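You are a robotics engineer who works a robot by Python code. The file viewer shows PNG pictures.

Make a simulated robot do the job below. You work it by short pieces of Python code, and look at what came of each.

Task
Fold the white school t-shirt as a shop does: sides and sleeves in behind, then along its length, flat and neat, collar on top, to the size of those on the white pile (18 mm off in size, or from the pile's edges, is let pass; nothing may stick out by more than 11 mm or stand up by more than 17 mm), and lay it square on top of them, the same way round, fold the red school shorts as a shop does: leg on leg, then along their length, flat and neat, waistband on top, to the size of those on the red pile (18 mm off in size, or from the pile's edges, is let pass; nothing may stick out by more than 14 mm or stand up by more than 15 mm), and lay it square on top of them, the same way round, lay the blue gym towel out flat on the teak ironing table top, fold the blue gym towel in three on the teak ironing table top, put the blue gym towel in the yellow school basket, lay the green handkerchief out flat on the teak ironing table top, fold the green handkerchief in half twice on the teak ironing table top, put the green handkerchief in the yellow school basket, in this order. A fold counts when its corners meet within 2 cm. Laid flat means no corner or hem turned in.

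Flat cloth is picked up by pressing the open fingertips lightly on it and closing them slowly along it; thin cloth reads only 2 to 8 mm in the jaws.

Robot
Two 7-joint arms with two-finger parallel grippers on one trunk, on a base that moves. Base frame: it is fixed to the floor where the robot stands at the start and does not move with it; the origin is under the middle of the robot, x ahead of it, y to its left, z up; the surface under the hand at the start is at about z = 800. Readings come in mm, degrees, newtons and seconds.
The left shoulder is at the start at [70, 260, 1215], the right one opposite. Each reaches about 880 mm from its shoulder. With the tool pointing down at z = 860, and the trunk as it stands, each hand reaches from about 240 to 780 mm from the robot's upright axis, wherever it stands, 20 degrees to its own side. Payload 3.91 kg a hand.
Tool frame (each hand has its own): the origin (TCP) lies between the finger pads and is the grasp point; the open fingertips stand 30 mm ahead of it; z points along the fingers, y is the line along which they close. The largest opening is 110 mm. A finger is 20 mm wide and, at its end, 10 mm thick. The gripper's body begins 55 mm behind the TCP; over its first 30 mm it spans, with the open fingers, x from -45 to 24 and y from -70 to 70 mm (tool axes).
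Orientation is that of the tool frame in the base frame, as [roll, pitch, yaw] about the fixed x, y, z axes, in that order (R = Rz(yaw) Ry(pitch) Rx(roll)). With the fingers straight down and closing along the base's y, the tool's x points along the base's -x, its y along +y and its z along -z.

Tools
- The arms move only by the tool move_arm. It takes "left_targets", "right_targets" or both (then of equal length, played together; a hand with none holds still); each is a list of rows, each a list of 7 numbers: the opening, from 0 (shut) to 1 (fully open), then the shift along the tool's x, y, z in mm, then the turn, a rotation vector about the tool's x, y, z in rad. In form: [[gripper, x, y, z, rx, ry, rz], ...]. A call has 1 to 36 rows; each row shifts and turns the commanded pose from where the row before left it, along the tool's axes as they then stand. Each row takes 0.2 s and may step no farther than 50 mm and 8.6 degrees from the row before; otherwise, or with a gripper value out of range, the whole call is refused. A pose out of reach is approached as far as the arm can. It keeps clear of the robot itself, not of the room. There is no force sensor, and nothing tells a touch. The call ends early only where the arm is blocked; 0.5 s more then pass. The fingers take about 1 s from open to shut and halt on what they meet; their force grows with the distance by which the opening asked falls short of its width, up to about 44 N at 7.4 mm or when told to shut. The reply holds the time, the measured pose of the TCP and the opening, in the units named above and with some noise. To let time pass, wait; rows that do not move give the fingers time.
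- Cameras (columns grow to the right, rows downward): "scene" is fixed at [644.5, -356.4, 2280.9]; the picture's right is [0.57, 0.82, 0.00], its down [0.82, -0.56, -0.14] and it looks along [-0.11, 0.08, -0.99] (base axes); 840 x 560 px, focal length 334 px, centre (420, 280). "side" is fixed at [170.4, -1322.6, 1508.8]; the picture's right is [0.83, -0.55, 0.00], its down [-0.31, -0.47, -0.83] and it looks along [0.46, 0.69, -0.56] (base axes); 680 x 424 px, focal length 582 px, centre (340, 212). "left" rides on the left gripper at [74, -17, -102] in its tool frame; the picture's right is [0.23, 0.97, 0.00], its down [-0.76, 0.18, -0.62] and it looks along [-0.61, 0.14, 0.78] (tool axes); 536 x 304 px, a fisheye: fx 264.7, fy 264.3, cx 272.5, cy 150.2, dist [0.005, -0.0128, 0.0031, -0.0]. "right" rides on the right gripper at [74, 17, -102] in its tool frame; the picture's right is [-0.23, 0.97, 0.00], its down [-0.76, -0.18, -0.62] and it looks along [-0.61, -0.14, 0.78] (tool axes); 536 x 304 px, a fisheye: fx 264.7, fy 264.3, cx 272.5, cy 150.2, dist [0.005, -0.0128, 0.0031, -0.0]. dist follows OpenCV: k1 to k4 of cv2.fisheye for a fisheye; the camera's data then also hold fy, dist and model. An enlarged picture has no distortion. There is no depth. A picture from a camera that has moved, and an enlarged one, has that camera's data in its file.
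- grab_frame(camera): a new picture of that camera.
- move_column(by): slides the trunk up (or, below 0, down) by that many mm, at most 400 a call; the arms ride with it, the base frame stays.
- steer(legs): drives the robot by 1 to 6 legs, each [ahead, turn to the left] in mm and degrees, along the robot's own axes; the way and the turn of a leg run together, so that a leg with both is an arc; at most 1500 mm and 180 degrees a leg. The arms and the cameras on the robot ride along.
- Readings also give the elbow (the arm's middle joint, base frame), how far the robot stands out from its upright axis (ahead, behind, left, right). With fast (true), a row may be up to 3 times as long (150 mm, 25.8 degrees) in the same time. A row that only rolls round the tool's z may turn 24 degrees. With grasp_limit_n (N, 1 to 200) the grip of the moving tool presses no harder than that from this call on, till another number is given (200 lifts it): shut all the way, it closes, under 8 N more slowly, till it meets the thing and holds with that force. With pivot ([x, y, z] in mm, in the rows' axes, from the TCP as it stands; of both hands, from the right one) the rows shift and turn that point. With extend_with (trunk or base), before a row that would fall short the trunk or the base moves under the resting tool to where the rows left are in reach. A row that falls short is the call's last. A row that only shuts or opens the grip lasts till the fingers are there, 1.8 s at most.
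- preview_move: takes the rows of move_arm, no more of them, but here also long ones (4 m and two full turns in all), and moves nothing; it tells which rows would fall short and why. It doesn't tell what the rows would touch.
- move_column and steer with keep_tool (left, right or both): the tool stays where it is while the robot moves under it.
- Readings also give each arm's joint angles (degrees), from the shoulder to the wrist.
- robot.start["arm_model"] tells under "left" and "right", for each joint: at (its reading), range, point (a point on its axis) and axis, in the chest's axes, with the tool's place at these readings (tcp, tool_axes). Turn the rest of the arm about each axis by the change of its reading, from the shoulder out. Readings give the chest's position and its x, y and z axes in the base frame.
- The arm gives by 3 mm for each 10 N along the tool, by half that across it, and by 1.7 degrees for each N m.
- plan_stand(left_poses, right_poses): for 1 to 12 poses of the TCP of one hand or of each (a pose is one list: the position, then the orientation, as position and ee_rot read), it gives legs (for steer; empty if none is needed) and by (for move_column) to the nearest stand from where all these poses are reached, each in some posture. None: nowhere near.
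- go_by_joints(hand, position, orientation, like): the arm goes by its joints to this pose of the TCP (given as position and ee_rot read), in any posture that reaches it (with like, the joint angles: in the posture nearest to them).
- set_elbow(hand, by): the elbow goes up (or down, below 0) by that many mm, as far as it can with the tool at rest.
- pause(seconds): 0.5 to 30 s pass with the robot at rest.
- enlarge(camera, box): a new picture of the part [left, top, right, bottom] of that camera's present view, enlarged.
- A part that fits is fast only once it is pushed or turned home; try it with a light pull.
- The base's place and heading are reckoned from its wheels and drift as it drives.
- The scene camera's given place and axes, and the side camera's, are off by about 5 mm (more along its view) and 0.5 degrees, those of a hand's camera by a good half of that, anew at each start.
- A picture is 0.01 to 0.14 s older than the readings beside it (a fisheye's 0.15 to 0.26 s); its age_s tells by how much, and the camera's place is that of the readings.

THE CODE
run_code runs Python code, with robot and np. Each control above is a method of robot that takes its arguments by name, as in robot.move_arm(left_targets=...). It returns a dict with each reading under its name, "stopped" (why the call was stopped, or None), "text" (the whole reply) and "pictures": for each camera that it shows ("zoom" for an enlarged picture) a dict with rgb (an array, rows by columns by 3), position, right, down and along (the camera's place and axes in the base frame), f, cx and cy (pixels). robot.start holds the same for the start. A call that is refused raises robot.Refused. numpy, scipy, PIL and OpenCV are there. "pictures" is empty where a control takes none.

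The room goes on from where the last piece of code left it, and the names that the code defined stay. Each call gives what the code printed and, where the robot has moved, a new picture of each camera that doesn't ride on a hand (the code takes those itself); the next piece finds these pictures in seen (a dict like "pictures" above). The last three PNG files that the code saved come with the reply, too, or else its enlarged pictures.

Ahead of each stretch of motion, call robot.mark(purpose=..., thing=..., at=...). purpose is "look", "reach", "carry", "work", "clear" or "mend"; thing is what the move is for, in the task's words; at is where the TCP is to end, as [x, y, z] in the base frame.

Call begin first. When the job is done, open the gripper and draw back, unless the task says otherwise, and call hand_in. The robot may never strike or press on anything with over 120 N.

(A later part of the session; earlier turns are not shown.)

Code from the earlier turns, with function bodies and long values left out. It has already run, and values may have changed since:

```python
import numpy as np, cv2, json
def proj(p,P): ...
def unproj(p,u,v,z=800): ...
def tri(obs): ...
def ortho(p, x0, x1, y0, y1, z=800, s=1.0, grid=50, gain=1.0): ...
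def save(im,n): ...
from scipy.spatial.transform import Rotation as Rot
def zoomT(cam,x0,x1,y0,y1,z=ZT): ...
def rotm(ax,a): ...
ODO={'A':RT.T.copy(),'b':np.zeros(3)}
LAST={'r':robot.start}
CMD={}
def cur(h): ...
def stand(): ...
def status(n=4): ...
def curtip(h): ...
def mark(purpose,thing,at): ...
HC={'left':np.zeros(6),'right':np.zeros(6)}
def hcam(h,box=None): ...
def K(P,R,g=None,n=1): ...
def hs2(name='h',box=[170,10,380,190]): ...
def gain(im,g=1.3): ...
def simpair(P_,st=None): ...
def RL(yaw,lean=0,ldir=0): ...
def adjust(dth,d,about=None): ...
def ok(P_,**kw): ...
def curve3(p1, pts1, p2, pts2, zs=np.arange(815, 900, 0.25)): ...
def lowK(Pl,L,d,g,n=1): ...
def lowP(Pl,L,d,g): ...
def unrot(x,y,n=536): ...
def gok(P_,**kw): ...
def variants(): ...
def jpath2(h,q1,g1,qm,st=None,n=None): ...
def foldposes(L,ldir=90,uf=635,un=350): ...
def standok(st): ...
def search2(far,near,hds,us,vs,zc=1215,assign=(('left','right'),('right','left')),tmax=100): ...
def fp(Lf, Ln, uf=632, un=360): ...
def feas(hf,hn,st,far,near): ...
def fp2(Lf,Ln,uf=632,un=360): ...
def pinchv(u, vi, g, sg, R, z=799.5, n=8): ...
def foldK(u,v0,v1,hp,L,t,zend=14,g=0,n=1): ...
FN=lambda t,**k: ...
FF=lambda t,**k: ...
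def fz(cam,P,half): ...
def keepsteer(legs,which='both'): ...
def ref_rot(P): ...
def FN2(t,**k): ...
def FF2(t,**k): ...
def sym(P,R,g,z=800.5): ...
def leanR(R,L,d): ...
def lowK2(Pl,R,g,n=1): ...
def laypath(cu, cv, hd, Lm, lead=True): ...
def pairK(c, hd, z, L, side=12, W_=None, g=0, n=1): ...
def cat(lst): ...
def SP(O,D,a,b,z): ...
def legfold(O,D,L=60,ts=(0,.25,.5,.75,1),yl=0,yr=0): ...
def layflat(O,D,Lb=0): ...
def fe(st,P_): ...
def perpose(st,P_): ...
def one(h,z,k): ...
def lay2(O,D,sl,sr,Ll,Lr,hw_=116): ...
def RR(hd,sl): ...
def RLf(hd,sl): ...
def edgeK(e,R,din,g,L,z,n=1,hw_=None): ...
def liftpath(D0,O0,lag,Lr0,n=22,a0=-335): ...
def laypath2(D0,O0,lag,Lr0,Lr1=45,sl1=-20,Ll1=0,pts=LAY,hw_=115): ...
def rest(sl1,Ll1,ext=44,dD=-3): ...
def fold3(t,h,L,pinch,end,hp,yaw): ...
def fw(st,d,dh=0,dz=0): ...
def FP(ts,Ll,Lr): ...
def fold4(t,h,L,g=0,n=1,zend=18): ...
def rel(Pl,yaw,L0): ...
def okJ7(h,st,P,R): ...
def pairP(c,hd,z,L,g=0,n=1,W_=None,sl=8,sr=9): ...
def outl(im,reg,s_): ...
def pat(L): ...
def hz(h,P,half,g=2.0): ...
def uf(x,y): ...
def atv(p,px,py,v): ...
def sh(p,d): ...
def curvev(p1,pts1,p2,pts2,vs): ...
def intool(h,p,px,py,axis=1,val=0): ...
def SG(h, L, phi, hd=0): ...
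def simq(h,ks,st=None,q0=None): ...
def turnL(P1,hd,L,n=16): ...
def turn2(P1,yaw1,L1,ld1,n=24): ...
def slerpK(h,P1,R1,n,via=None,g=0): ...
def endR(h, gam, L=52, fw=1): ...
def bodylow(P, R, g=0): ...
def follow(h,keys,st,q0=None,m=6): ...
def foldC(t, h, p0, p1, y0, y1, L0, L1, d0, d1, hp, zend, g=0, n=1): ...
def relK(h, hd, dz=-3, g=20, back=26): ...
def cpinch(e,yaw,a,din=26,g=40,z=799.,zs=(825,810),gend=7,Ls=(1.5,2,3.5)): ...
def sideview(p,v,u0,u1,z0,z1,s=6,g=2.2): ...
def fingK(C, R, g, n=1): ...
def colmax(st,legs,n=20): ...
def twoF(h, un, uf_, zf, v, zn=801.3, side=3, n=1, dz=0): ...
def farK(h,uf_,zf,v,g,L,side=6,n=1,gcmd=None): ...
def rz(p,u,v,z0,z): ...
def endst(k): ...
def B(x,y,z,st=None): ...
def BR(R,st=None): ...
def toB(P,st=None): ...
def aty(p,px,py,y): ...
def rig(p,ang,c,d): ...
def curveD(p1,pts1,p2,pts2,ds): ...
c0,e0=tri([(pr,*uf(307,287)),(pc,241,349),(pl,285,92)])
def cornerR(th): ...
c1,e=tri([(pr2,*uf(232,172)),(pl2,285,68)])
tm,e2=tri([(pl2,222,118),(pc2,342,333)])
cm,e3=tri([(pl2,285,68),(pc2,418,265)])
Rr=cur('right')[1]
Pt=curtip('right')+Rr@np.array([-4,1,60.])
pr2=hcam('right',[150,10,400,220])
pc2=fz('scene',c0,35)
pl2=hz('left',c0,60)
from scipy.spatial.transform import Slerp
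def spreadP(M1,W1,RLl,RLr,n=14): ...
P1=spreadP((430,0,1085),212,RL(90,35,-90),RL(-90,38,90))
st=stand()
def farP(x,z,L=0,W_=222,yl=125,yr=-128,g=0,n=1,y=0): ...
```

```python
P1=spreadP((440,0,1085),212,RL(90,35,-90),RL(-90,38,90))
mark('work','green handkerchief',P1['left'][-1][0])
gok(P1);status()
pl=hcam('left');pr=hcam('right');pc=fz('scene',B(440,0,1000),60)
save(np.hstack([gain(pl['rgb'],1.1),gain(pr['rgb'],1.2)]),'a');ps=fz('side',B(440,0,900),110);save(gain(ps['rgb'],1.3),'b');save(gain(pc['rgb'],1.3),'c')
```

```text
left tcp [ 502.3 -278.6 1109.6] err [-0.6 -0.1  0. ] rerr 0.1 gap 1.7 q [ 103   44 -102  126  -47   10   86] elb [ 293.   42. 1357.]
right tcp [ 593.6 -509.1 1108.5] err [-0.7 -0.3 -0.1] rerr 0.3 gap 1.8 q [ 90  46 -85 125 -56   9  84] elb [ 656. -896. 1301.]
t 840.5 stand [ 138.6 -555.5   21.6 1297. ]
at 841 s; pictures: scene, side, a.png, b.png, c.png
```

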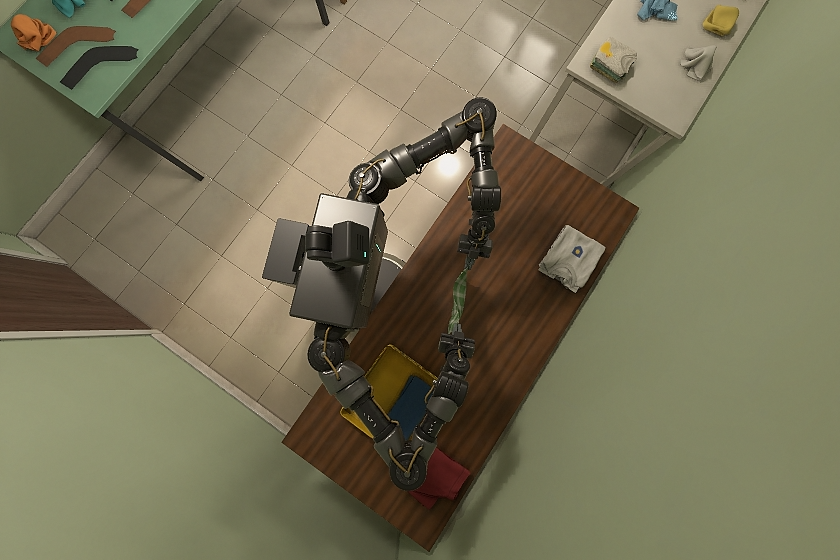

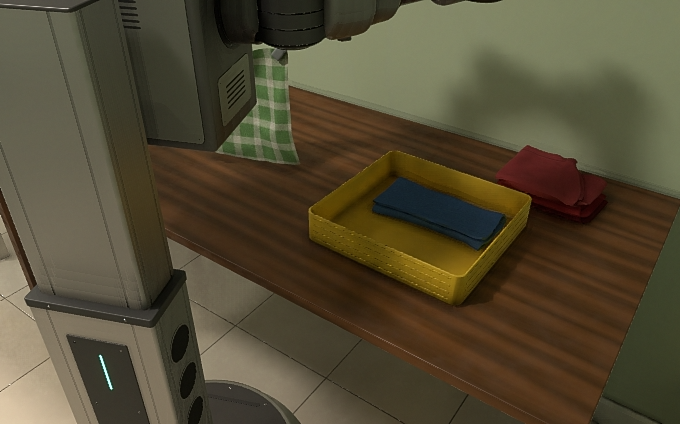

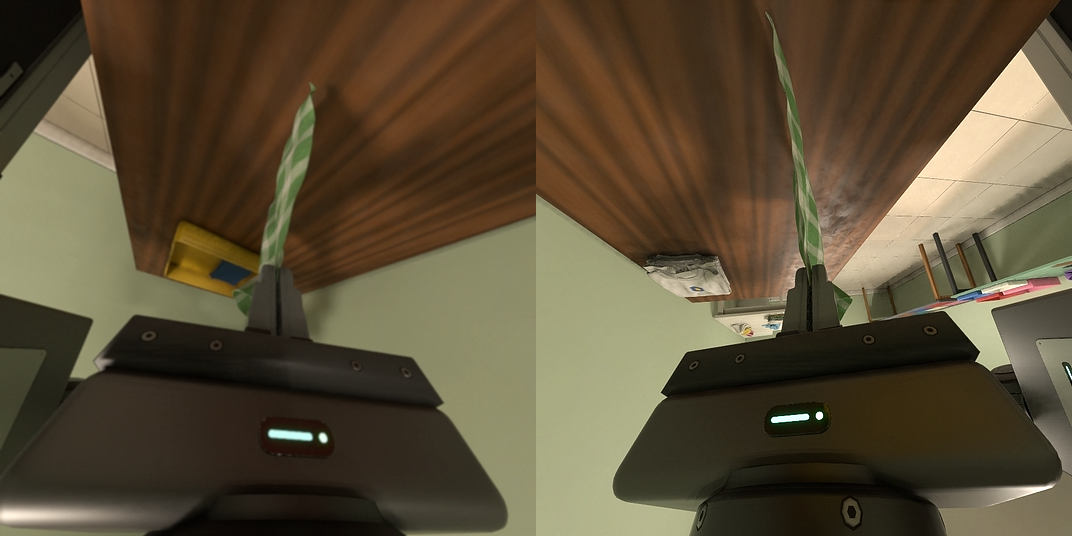

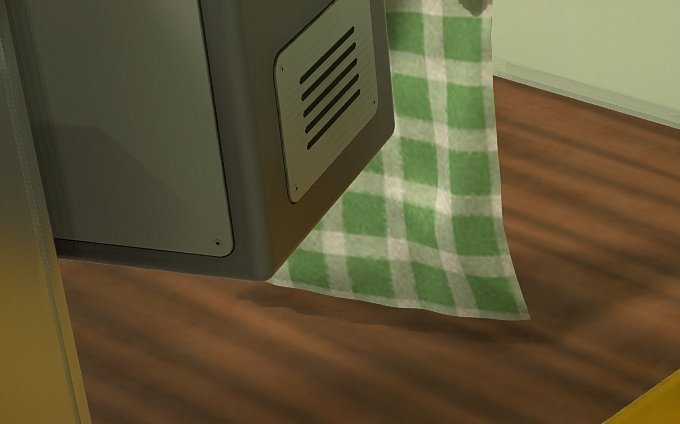

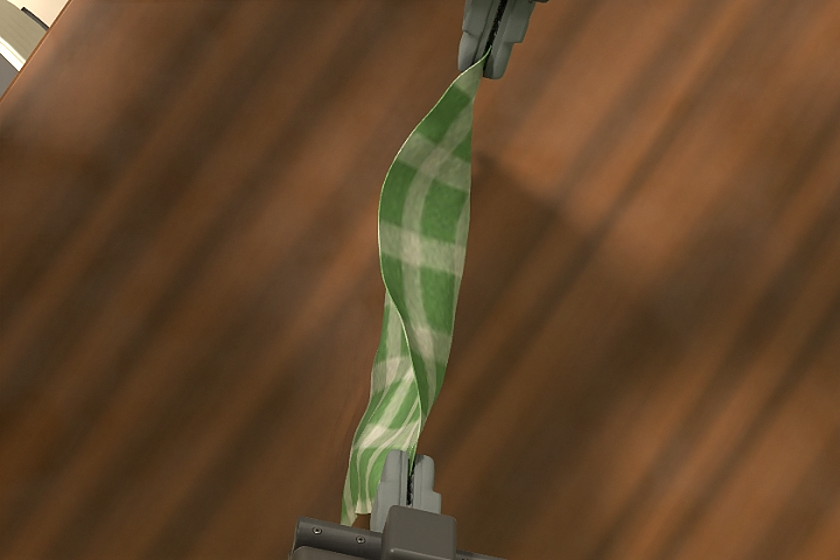

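```python
br,e=tri([(ps,529,319),(pr,232,12)]);print('bottom right',toB(br).round(),e)
print('left bottom on plane y=130', [toB(unproj(pl,310,83,z)).round() for z in(830,840,850)])
s=hs2('a',[190,40,360,200]);ps2=fz('side',B(440,-90,1060),45);save(gain(ps2['rgb'],1.3),'b')
pc2=fz('scene',B(440,80,1085),25);save(gain(pc2['rgb'],1.3),'c')
print(proj(ps2,curtip('right')),proj(pc2,curtip('left')),proj(pc,curtip('right')),proj(pc,curtip('left')))
```

```text
bottom right [ 439. -147.  829.] [1.0633201746326004, 1.0633201746326717]
left bottom on plane y=130 [array([449., 113., 830.]), array([448., 117., 840.]), array([447., 121., 850.])]
[392.41 134.91] [454.51 183.41] [401.22 475.73] [484.1   73.24]
at 842 s; pictures: a.png, b.png, c.png
```

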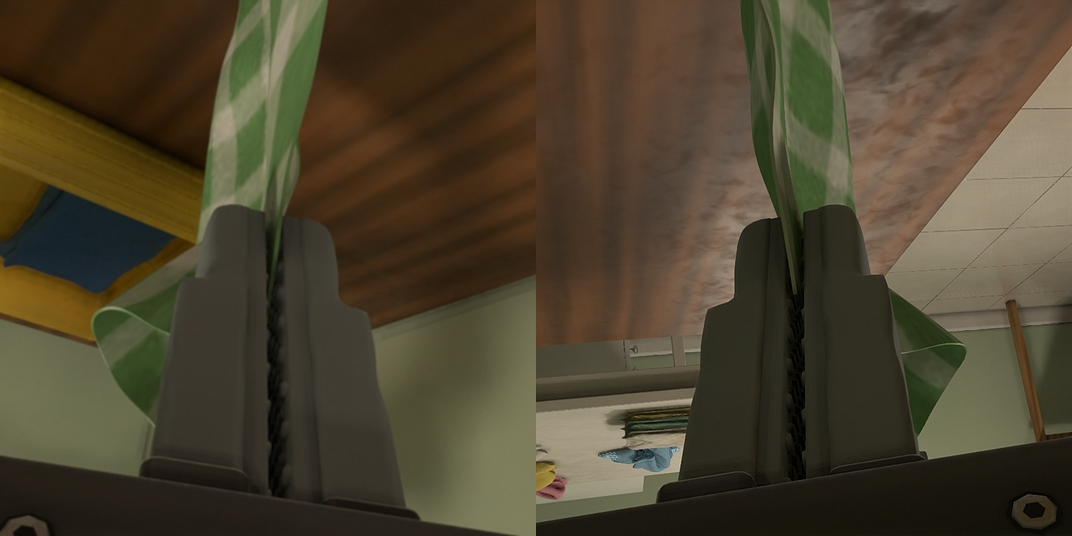

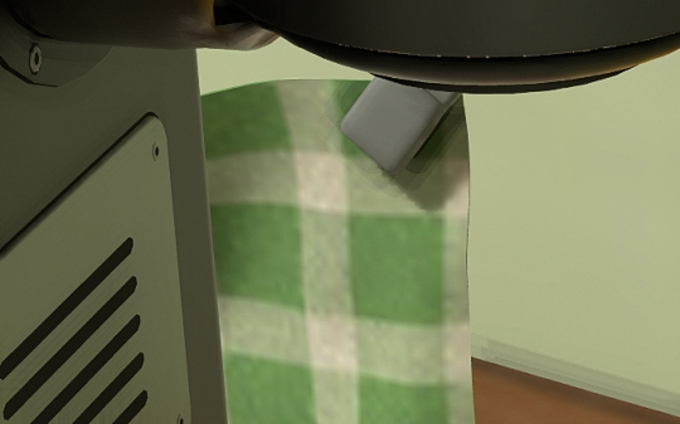

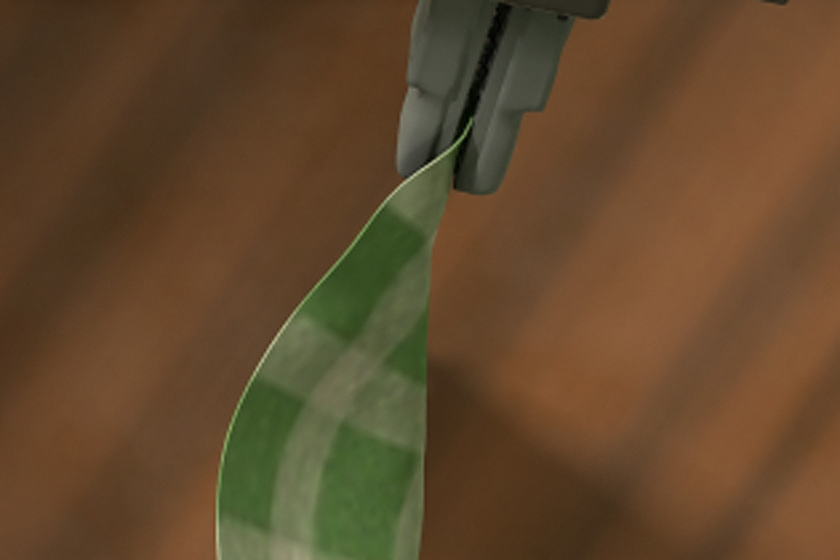

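```python
def layP(x,z,t,W_,n=1):
    L=35*(1-t);Lr=38*(1-t)
    return {'left':K(B(x,W_/2,z),BR(RL(90+35*t,L,-90-45*t)),0,n),'right':K(B(x,-W_/2,z),BR(RL(-90-38*t,Lr,90+45*t)),0,n)}
pathL=[(415,1086,0,216),(380,1084,0,220),(355,1076,0,222),(352,1062,0,222),(364,1044,0,222),(385,1020,.05,222),(410,995,.12,222),(436,969,.2,222),(462,943,.3,222),(488,918,.4,222),(514,894,.5,222),(540,871,.6,222),(564,850,.7,222),(585,833,.8,222),(602,820,.88,223),(614,811,.95,223),(620,806,1,223)]
P2=cat([layP(*a) for a in pathL])
print(ok(P2));print(simpair(P2))
for h in P2: print(h,simq(h,P2[h])[2::4]+simq(h,P2[h])[-1:])
print(robot.start['arm_model']['left'].keys() if isinstance(robot.start['arm_model']['left'],dict) else 0)
```

```text
(True, 'every row is in reach')
[196, 200, 202, 202, 202, 201, 201, 200, 198, 183, 163, 143, 125, 107, 95, 84, 77]
left [(True, [102, 46, -102, 143, -47, -1, 97]), (True, [93, 41, -106, 126, -47, 0, 87]), (True, [88, 22, -113, 90, -54, 10, 87]), (True, [82, 3, -121, 53, -58, 15, 87]), (True, [79, -2, -124, 44, -58, 15, 89])]
right [(True, [89, 49, -85, 143, -55, 0, 95]), (True, [81, 44, -90, 125, -57, 0, 84]), (True, [80, 24, -98, 88, -65, 6, 82]), (True, [77, 4, -108, 48, -67, 7, 81]), (True, [76, -1, -111, 39, -66, 7, 82])]
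dict_keys(['at', 'range', 'point', 'axis', 'slides', 'tcp', 'tool_axes'])
at 842 s; pictures: scene, side
```

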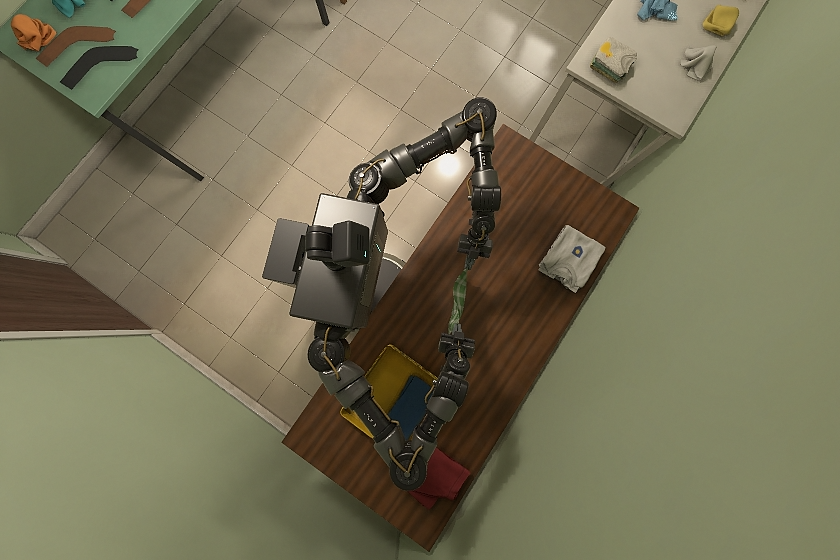

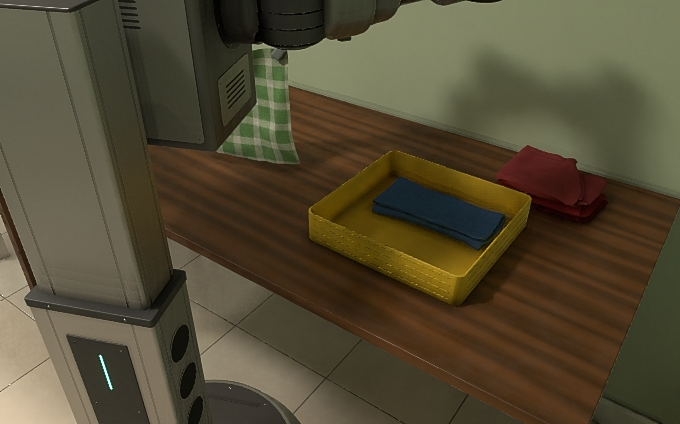

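```python
pathL=[(418,1086,0,216),(385,1086,0,220),(360,1086,0,222),(350,1085,0,222),(349,1083,0,222),(350,1078,0,222),(356,1068,0,222),(369,1052,0,222),(388,1030,.05,222),(412,1002,.12,222),(438,973,.2,222),(464,945,.3,222),(490,919,.4,222),(516,894,.5,222),(541,871,.6,222),(565,850,.7,222),(586,833,.8,222),(604,821,.88,223),(618,812,.95,223),(626,807,1,223)]
P2=cat([layP(*a) for a in pathL])
mark('work','green handkerchief',P2['left'][-1][0])
gok(P2);status()
ps=fz('side',B(500,0,800),95);save(gain(ps['rgb'],1.3),'b')
reg=(380,860,-600,-120);pc=zoomT('scene',*reg);save(ortho(pc,*reg,801,1.6,50,1.3),'c')
s=hs2('a',[150,0,400,200])
```

```text
left tcp [ 678.  -222.4  839.8] err [-1.3 -1.5  2.8] rerr 0.3 gap 1.7 q [  81   -2 -128   46  -55   18   92] elb [ 466. -187. 1216.]
right tcp [ 759.8 -427.6  836.3] err [-1.7  0.6 -0.7] rerr 0.3 gap 1.8 q [  81   -3 -128   44  -55   19   94] elb [ 625. -592. 1216.]
t 846.7 stand [ 138.2 -555.2   21.6 1293.8]
at 847 s; pictures: scene, side, b.png, c.png, a.png
```

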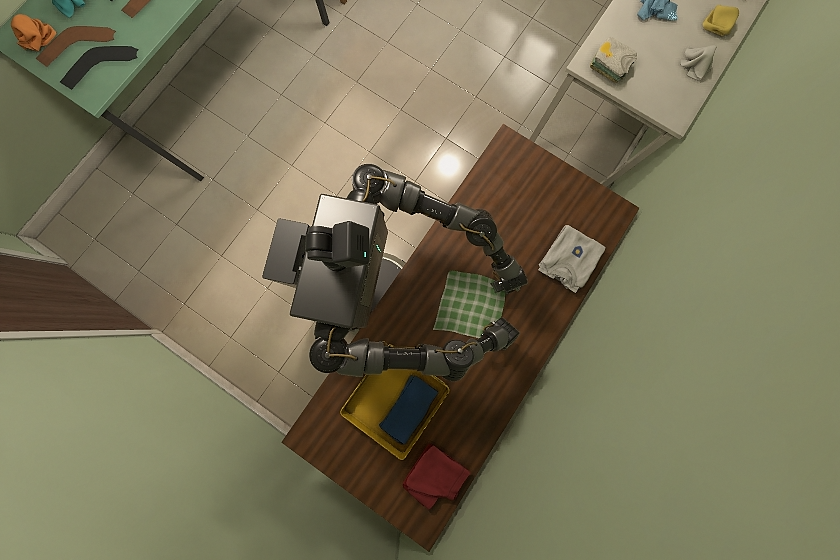

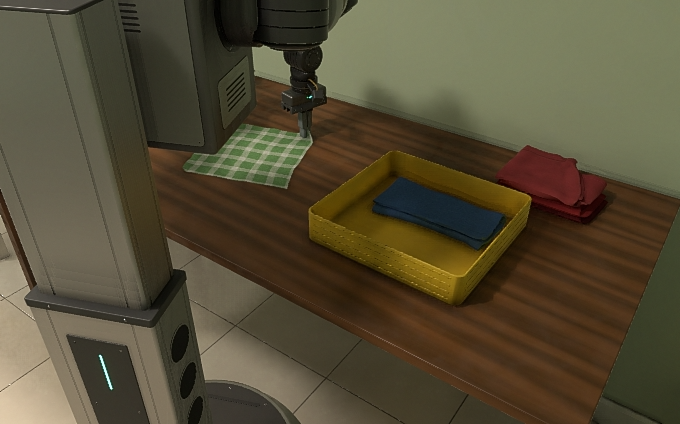

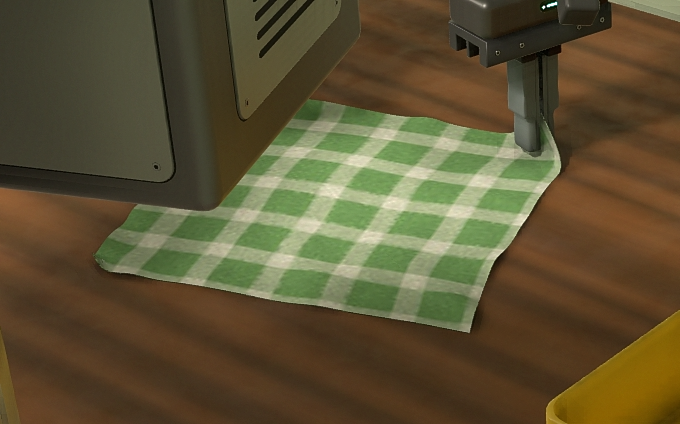

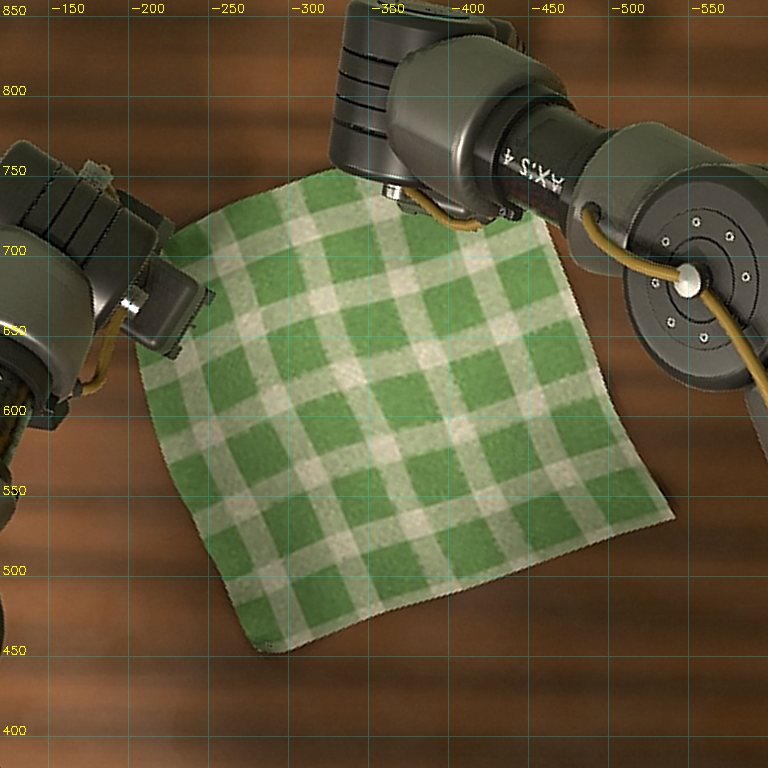

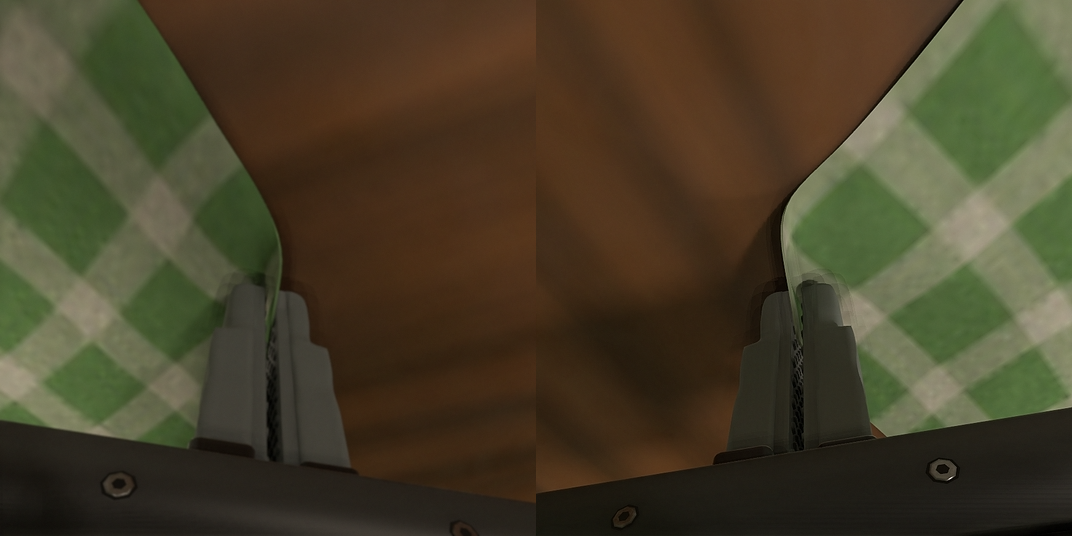

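```python
cNL=np.array([455,-280,803.]);cNR=np.array([536,-541,803.])
a1=fz('side',cNL,22);a2=fz('side',cNR,22);a3=fz('scene',cNL,18);a4=fz('scene',cNR,18)
save(np.vstack([gain(a1['rgb'],1.3),gain(a2['rgb'],1.3)]),'b');save(np.vstack([gain(a3['rgb'],1.3),gain(a4['rgb'],1.3)]),'c')
for h,c in(('left',cNL),('right',cNR)): print(proj(hcam(h,'raw'),c))
hl=hz('left',cNL,30);hr=hz('right',cNR,30);save(np.hstack([hl['rgb'],hr['rgb']]),'a')
```

```text
[  52.13 -139.79]
[ 497.96 -153.72]
at 847 s; pictures: b.png, c.png, a.png
```

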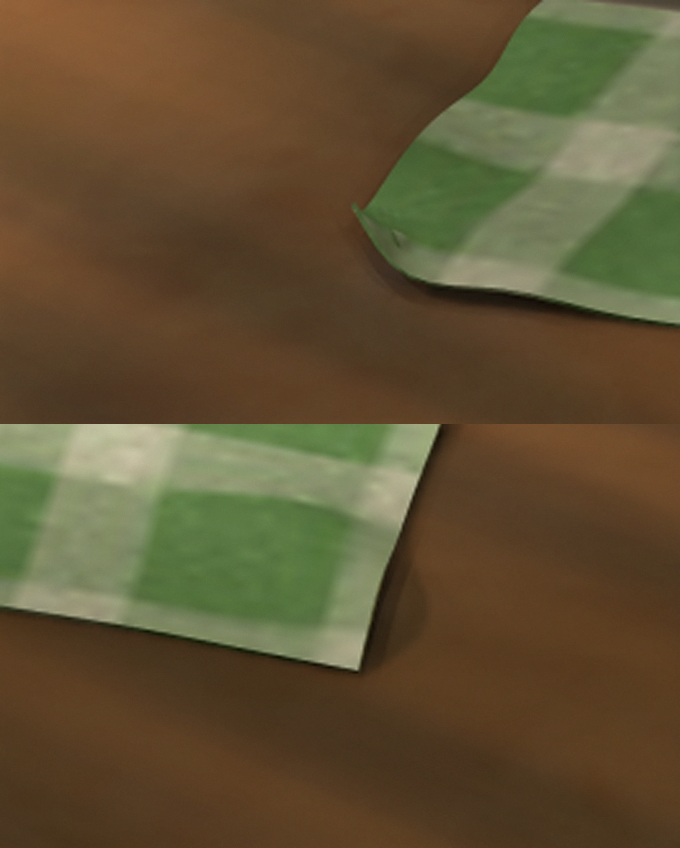

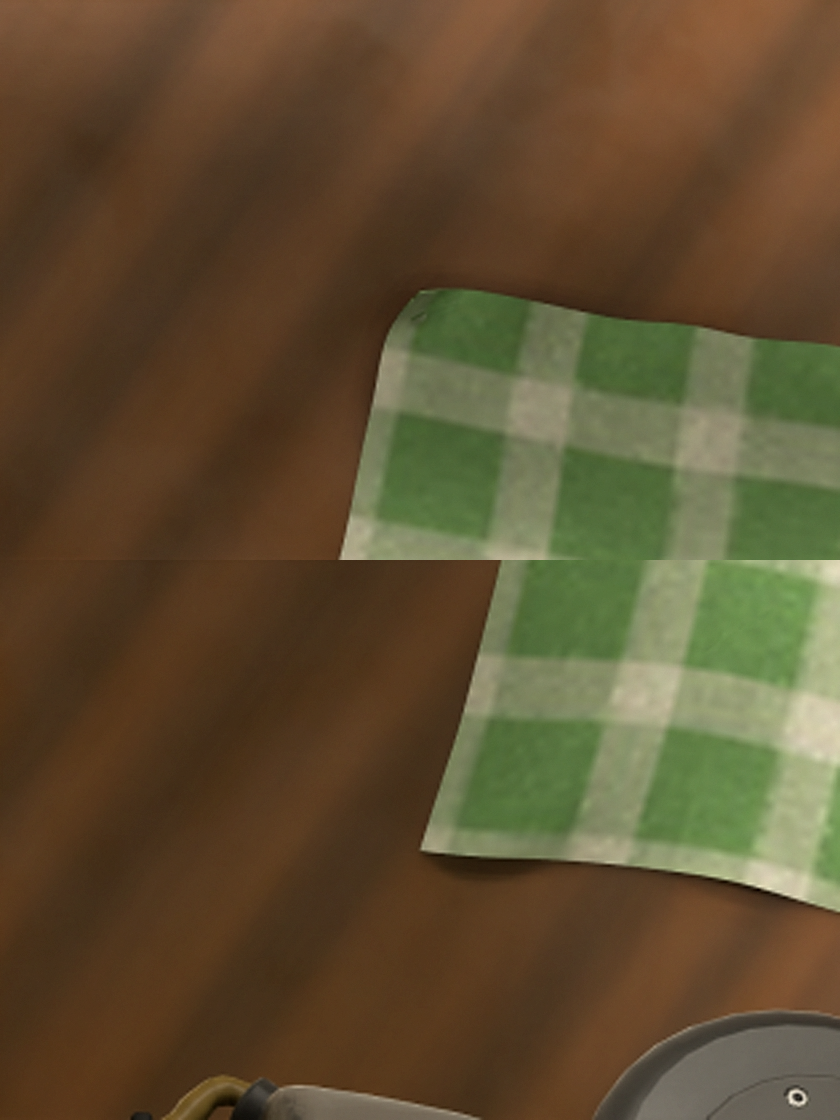

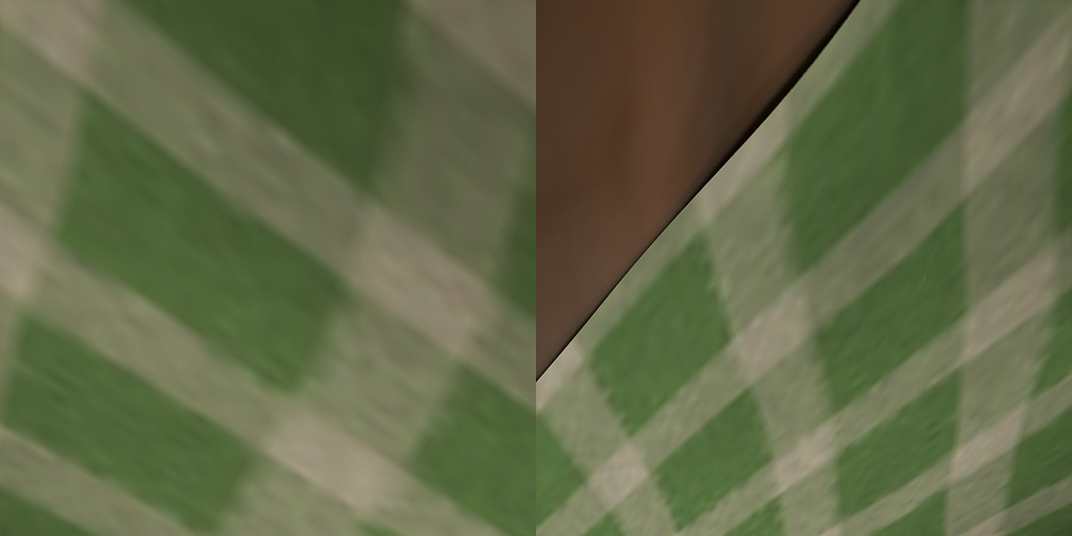

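```python
X,e=tri([(a1,354,204),(a3,418,292)]);print('NL',X.round(1),toB(X).round(),e)
X2,e=tri([(a2,360,670-424),(a4,421,850-560)]);print('NR',X2.round(1),toB(X2).round(),e)
X3,e=tri([(a1,577,163),(a3,540,410)]);print('cross near NL',X3.round(1),e)
X4,e=tri([(a2,114,448-424),(a4,642,692-560)]);print('cross near NR',X4.round(1),e)
X5,e=tri([(a1,415,281),(a3,387,340)]);print('hem',X5.round(1),e)
X6,e=tri([(a1,500,273),(a3,390,380)]);print('hem2',X6.round(1),e)
```

```text
NL [ 453.2 -283.6  808.4] [393. 136. 808.] [0.28748728216255254, 0.28748728216266856]
NR [ 536.5 -541.8  798. ] [ 375. -134.  798.] [0.14090261531287035, 0.14090261531302678]
cross near NL [ 497.8 -288.2  796.8] [2.4796195805458163, 2.4796195805459083]
cross near NR [ 562.6 -471.5  799.3] [0.2755820376781068, 0.2755820376782609]
hem [ 452.7 -297.6  799.3] [0.5965554017701304, 0.5965554017701964]
hem2 [ 460.4 -307.4  800.5] [0.36988638394443, 0.36988638394455875]
at 847 s; pictures: none, as the robot has not moved
```

```python
def relUp(h,z0=802.5,gs=(8,20,36),up=(809,828)):
    P=curtip(h);R=cur(h)[1];y=R[:,1]*np.sign(R[:,1]@(P-CEN));y[2]=0
    ks=[K((*P[:2],z0),R,0,2)]
    for g in gs: ks.append(K(np.array([*P[:2],z0+.5])+y*g/2,R,g,1))
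    for z in up: ks.append(K(np.array([*P[:2],z])+y*gs[-1]/2,R,gs[-1]+4,1))
    return ks
CEN=B(510,0,800)
P3={h:relUp(h) for h in('left','right')}
print(ok(P3))
FLt=curtip('left').copy();FRt=curtip('right').copy()
mark('clear','green handkerchief',P3['left'][-1][0])
gok(P3);r=robot.pause(seconds=1.5);LAST['r']=r;status()
ps=fz('side',B(530,0,800),85);save(gain(ps['rgb'],1.3),'b')
pc=zoomT('scene',*reg);save(ortho(pc,*reg,798,1.6,50,1.3),'c')
s=hs2('a',[150,0,400,200])
```

```text
(True, 'every row is in reach')
left tcp [ 690.3 -207.1  856.6] err [ 1.1 -1.2 -1.4] rerr 0.1 gap 40.2 q [  82   -3 -126   40  -59   21   86] elb [ 468. -196. 1224.]
right tcp [ 777.8 -431.7  858.3] err [-1.1  1.7  0.3] rerr 0.3 gap 39.8 q [  83   -3 -129   42  -57   22   92] elb [ 628. -595. 1228.]
t 850.1 stand [ 138.8 -555.    21.6 1293.9]
at 850 s; pictures: scene, side, b.png, c.png, a.png
```

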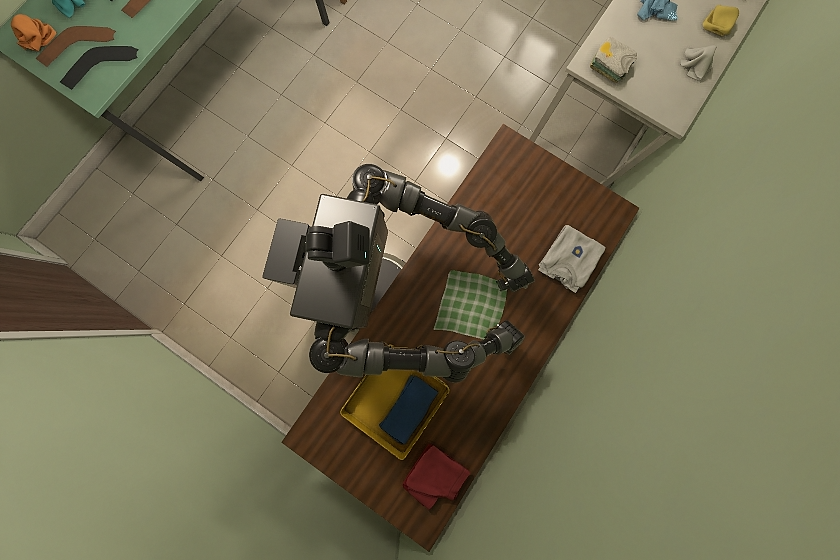

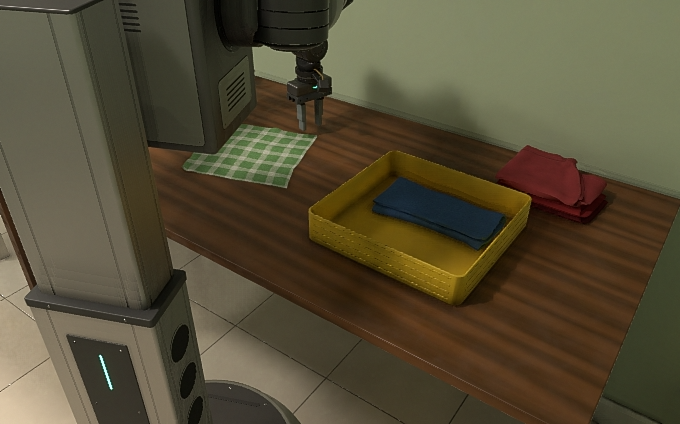

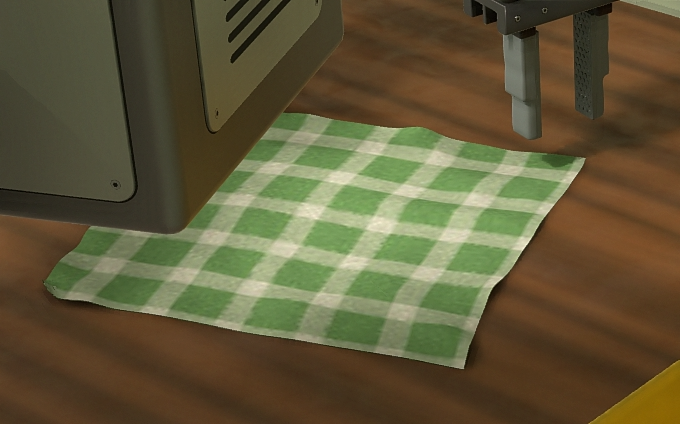

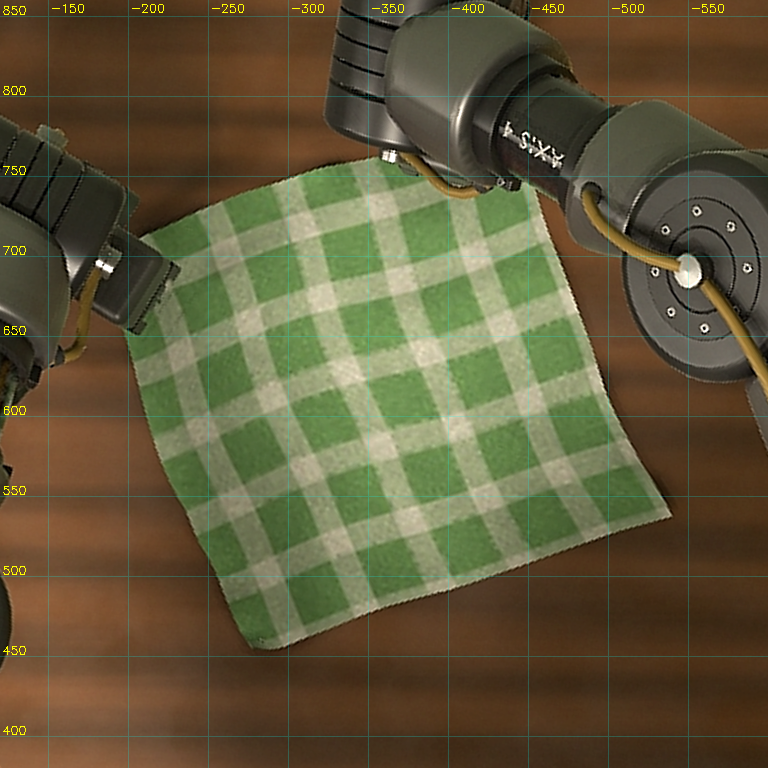

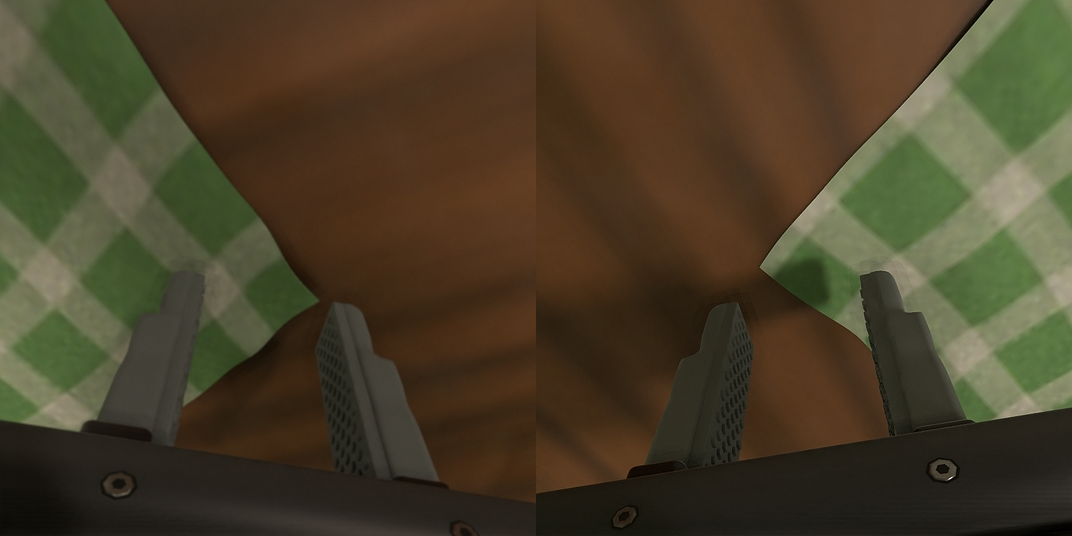

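```python
print(proj(ps,curtip('right')))
FRh=unproj(s['right'],760-536,267,801);FLh=unproj(s['left'],319,301,801);FRs=unproj(ps,585,157,798)
print('FR hand',FRh.round(1),'side',FRs.round(1),'FL hand',FLh.round(1))
# a pattern crossing seen by both the hand cameras and the scene
print('crossL',unproj(s['left'],132,178,801).round(1),'crossR',unproj(s['right'],1010-536,188,801).round(1),unproj(s['right'],915-536,100,801).round(1))
a1=fz('side',FRs,20);hl=hz('left',FLh,28);hr=hz('right',FRh,28)
save(np.hstack([gain(hl['rgb'],1.3),gain(hr['rgb'],1.3)]),'a');save(gain(a1['rgb'],1.3),'b')
print(toB(FRh),toB(FLh),toB(FLt),toB(FRt))
```

```text
[572.69 122.12]
FR hand [ 789.2 -446.6  801. ] side [ 790.4 -434.   798. ] FL hand [ 704.7 -189.9  801. ]
crossL [ 640.8 -234.   801. ] crossR [ 700.6 -428.6  801. ] [ 719.3 -468.7  801. ]
[ 644.52 -139.03  801.  ] [660.67 130.74 801.  ] [625.59 111.2  807.  ] [ 625.59 -111.8   807.  ]
at 850 s; pictures: a.png, b.png
```

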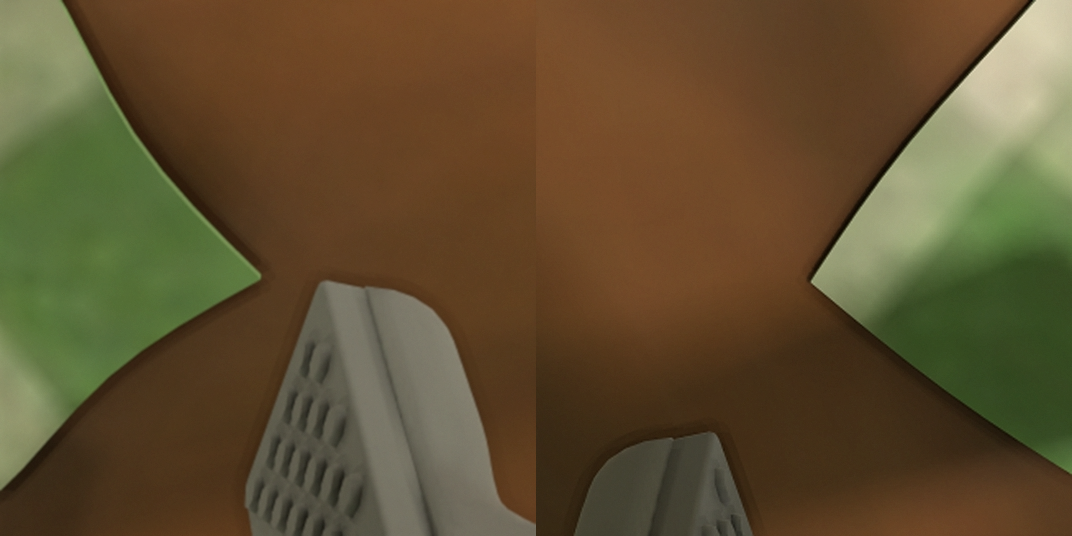

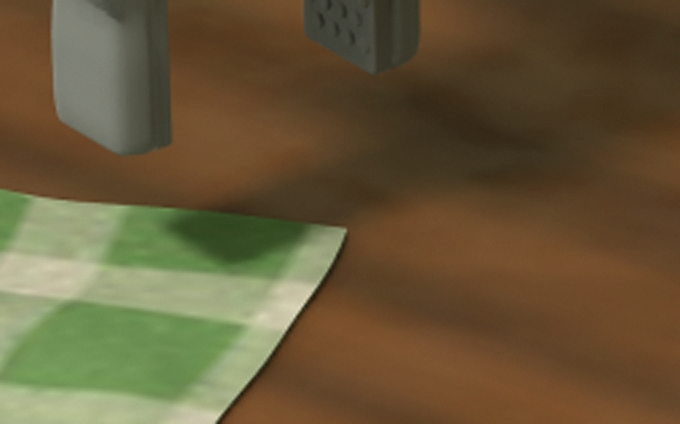

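```python
rl=hcam('left',[60,0,480,230]);rr=hcam('right',[60,0,480,230])
reg2=(560,820,-500,-160)
ims=[ortho(p,*reg2,z,1.7,20,g) for p,z,g in((rl,801,1.3),(rr,801,1.3),(pc,798,1.2),(ps,798,1.2))]
save(np.vstack([np.hstack(ims[:2]),np.hstack(ims[2:])]),'a')
print(HC,ODO)
```

```text
{'left': array([-0.76, -2.67, -0.4 ,  0.  , -0.  ,  0.  ]), 'right': array([-1.15, -0.75, -4.84,  0.  , -0.  , -0.  ])} {'A': array([[ 0.94,  0.35,  0.  ],
       [-0.35,  0.94,  0.  ],
       [ 0.  ,  0.  ,  1.  ]]), 'b': array([-29.52,   9.7 ,   0.  ])}
at 850 s; pictures: a.png
```

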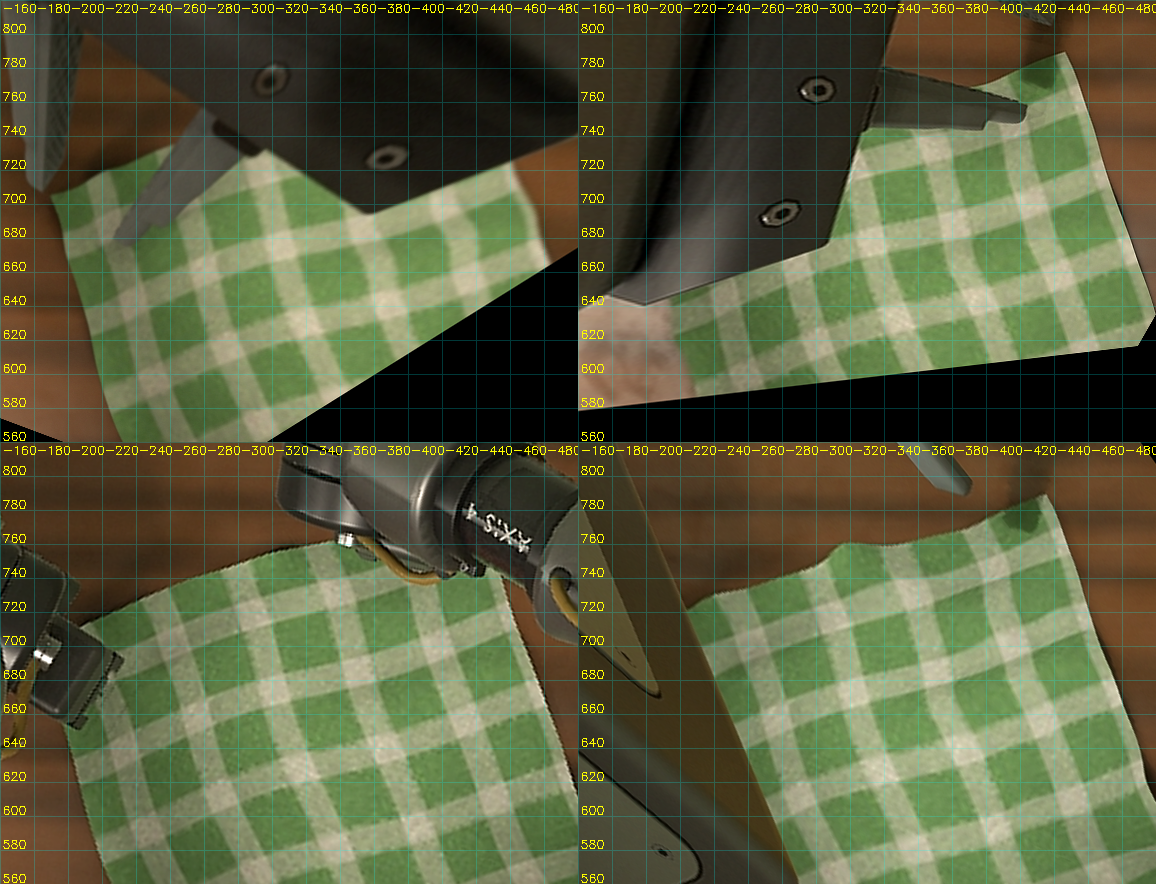

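```python
adjust(0,(-2.4,9.));dO=np.array([-2.4,9.,0]);HD=stand()[2];print(stand())
sl0=sh(hl,dO);sr0=sh(hr,dO)
eL=(FLh+dO)[:2]+np.array([-4,2.]);eR=(FRh+dO)[:2]
aL,aR=-135+HD,135+HD;RLp,RRp=RL(135+HD),RL(-135+HD)
P4={'left':[edgeK(eL,RLp,24,38,1,820,1,aL),edgeK(eL,RLp,24,38,1,812,1,aL)],'right':[edgeK(eR,RRp,33,42,.8,820,1,aR),edgeK(eR,RRp,33,42,.8,810,1,aR)]}
print(ok(P4),simpair(P4))
mark('reach','green handkerchief',P4['left'][-1][0]-[0,0,12])
gok(P4);status()
hl=hz('left',[*eL,803],34);hr=hz('right',[*eR,801],34);a1=fz('side',[*eR,801],20)
save(np.hstack([gain(hl['rgb'],1.3),gain(hr['rgb'],1.3)]),'a');save(gain(a1['rgb'],1.3),'b')
print(proj(hl,[*eL,801]),proj(hl,[*eL,810]),proj(hr,[*eR,801]))
```

```text
(np.float64(136.42096345941016), np.float64(-546.0445106106655), np.float64(21.640739166126387), np.float64(1293.9))
(True, 'every row is in reach') [108, 105]
left tcp [ 695.5 -183.4  841.5] err [-1.  -0.4 -1. ] rerr 0.2 gap 38.3 q [  77   -8 -133   24  -58   31   90] elb [ 467. -214. 1187.]
right tcp [ 774.4 -431.8  838.8] err [-1.8  1.2 -1.6] rerr 0.5 gap 42.0 q [  80   -2 -127   39  -57   21   96] elb [ 624. -586. 1208.]
t 851.6 stand [ 136.4 -546.    21.6 1293.9]
[268.69 269.8 ] [271.46 328.14] [274.31 276.32]
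at 852 s; pictures: scene, side, a.png, b.png
```

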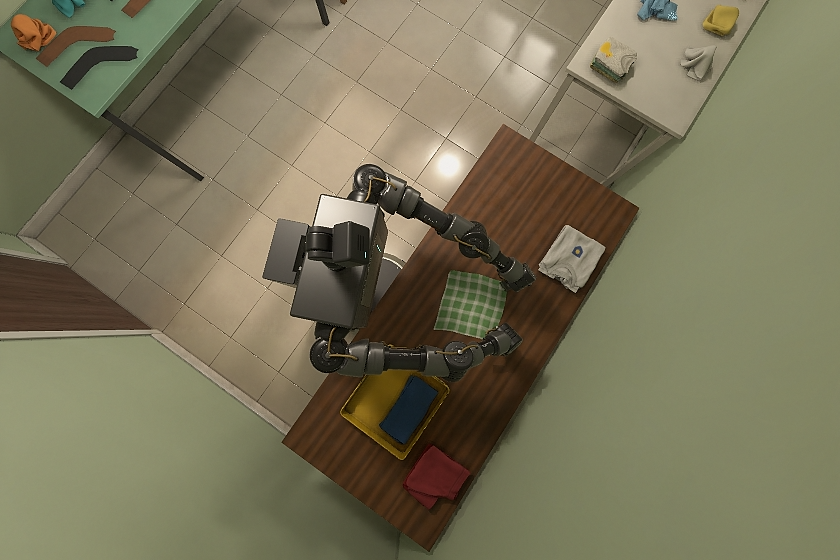

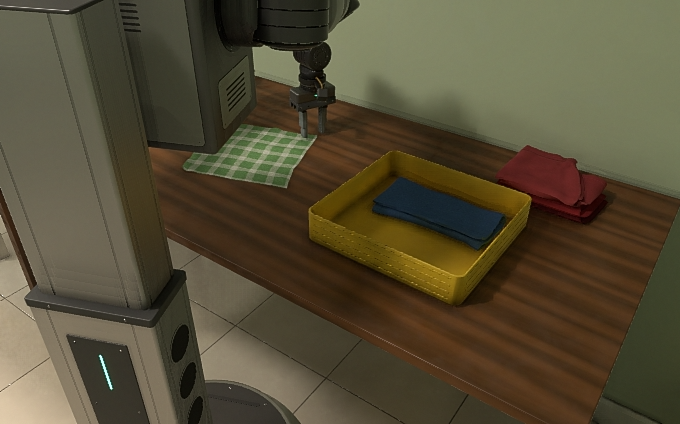

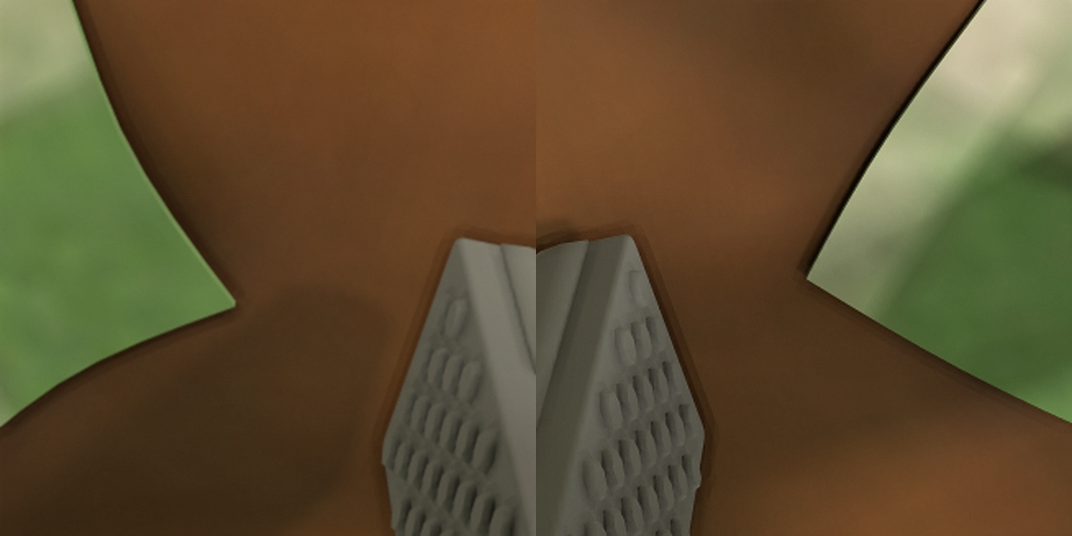

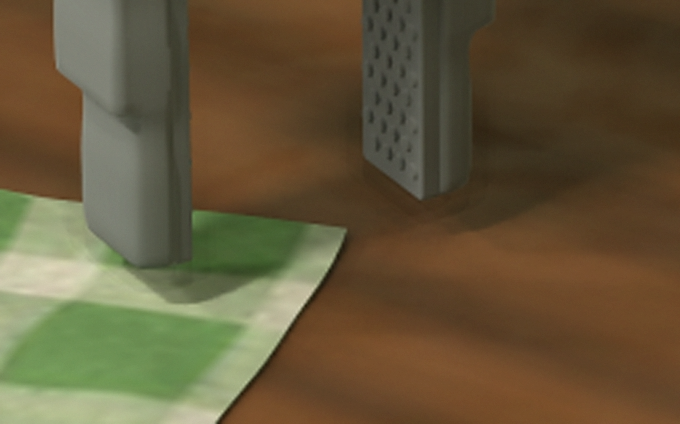

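```python
X,e=tri([(sl0,261,276),(hl,236,304)]);print('FL',X.round(1),e,[unproj(hl,236,304,z).round(1) for z in(801,805,809)])
X2,e=tri([(sr0,811-536,281),(hr,807-536,278)]);print('FR',X2.round(1),e,unproj(hr,807-536,278,801).round(1))
def zread(n=6):
    out={h:[] for h in('left','right')}
    for i in range(n):
        r=robot.grab_frame(camera='left')
        for h in out: out[h].append(r[h+'_position'][2]-CMD[h][0][2])
    return {h:(round(np.mean(v),2),round(np.std(v),2)) for h,v in out.items()}
try: print(zread())
except Exception as ex: print('no readings',ex)
print(eL,eR)
```

```text
FL [ 698.9 -181.1  805.7] [0.7516540084248294, 0.7516540084250171] [array([ 700.9, -182. ,  801. ]), array([ 698.6, -181.6,  805. ]), array([ 696.3, -181.3,  809. ])]
FR [ 786.6 -438.1  802.2] [0.018761042816329464, 0.018761042816398694] [ 787.1 -437.6  801. ]
no readings 'left_position'
[ 698.31 -178.88] [ 786.79 -437.58]
at 852 s; pictures: none, as the robot has not moved
```

```python
eL=np.array([698.5,-181.5])
kl=lambda g,L,z,n=1:edgeK(eL,RLp,26,g,L,z,n,aL)
kr=lambda g,L,z,n=1:edgeK(eR,RRp,33,g,L,z,n,aR)
P5={'left':[kl(36,.6,803),kl(36,.6,798.8),kl(36,.6,798.8),kl(19,1.,798.8,5)],'right':[kr(42,.8,803),kr(42,.8,798.5),kr(42,.8,798.5),kr(24,1.3,798.5,5)]}
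mark('reach','green handkerchief',P5['left'][-1][0])
gok(P5);status()
s=hs2('a',[205,60,345,190]);a1=fz('side',[*eR,801]+np.array([-15,8,5]),20);save(gain(a1['rgb'],1.3),'b')
```

```text
left tcp [ 691.  -197.3  830.9] err [-1.2 -1.2  1.8] rerr 0.4 gap 18.4 q [  76   -8 -130   24  -58   28   90] elb [ 462. -222. 1183.]
right tcp [ 765.7 -429.   831.7] err [-2.5  0.5  2.7] rerr 0.7 gap 23.8 q [  79   -2 -126   40  -57   20   97] elb [ 624. -593. 1204.]
t 854.3 stand [ 135.4 -546.5   21.6 1293.8]
at 854 s; pictures: scene, side, a.png, b.png
```

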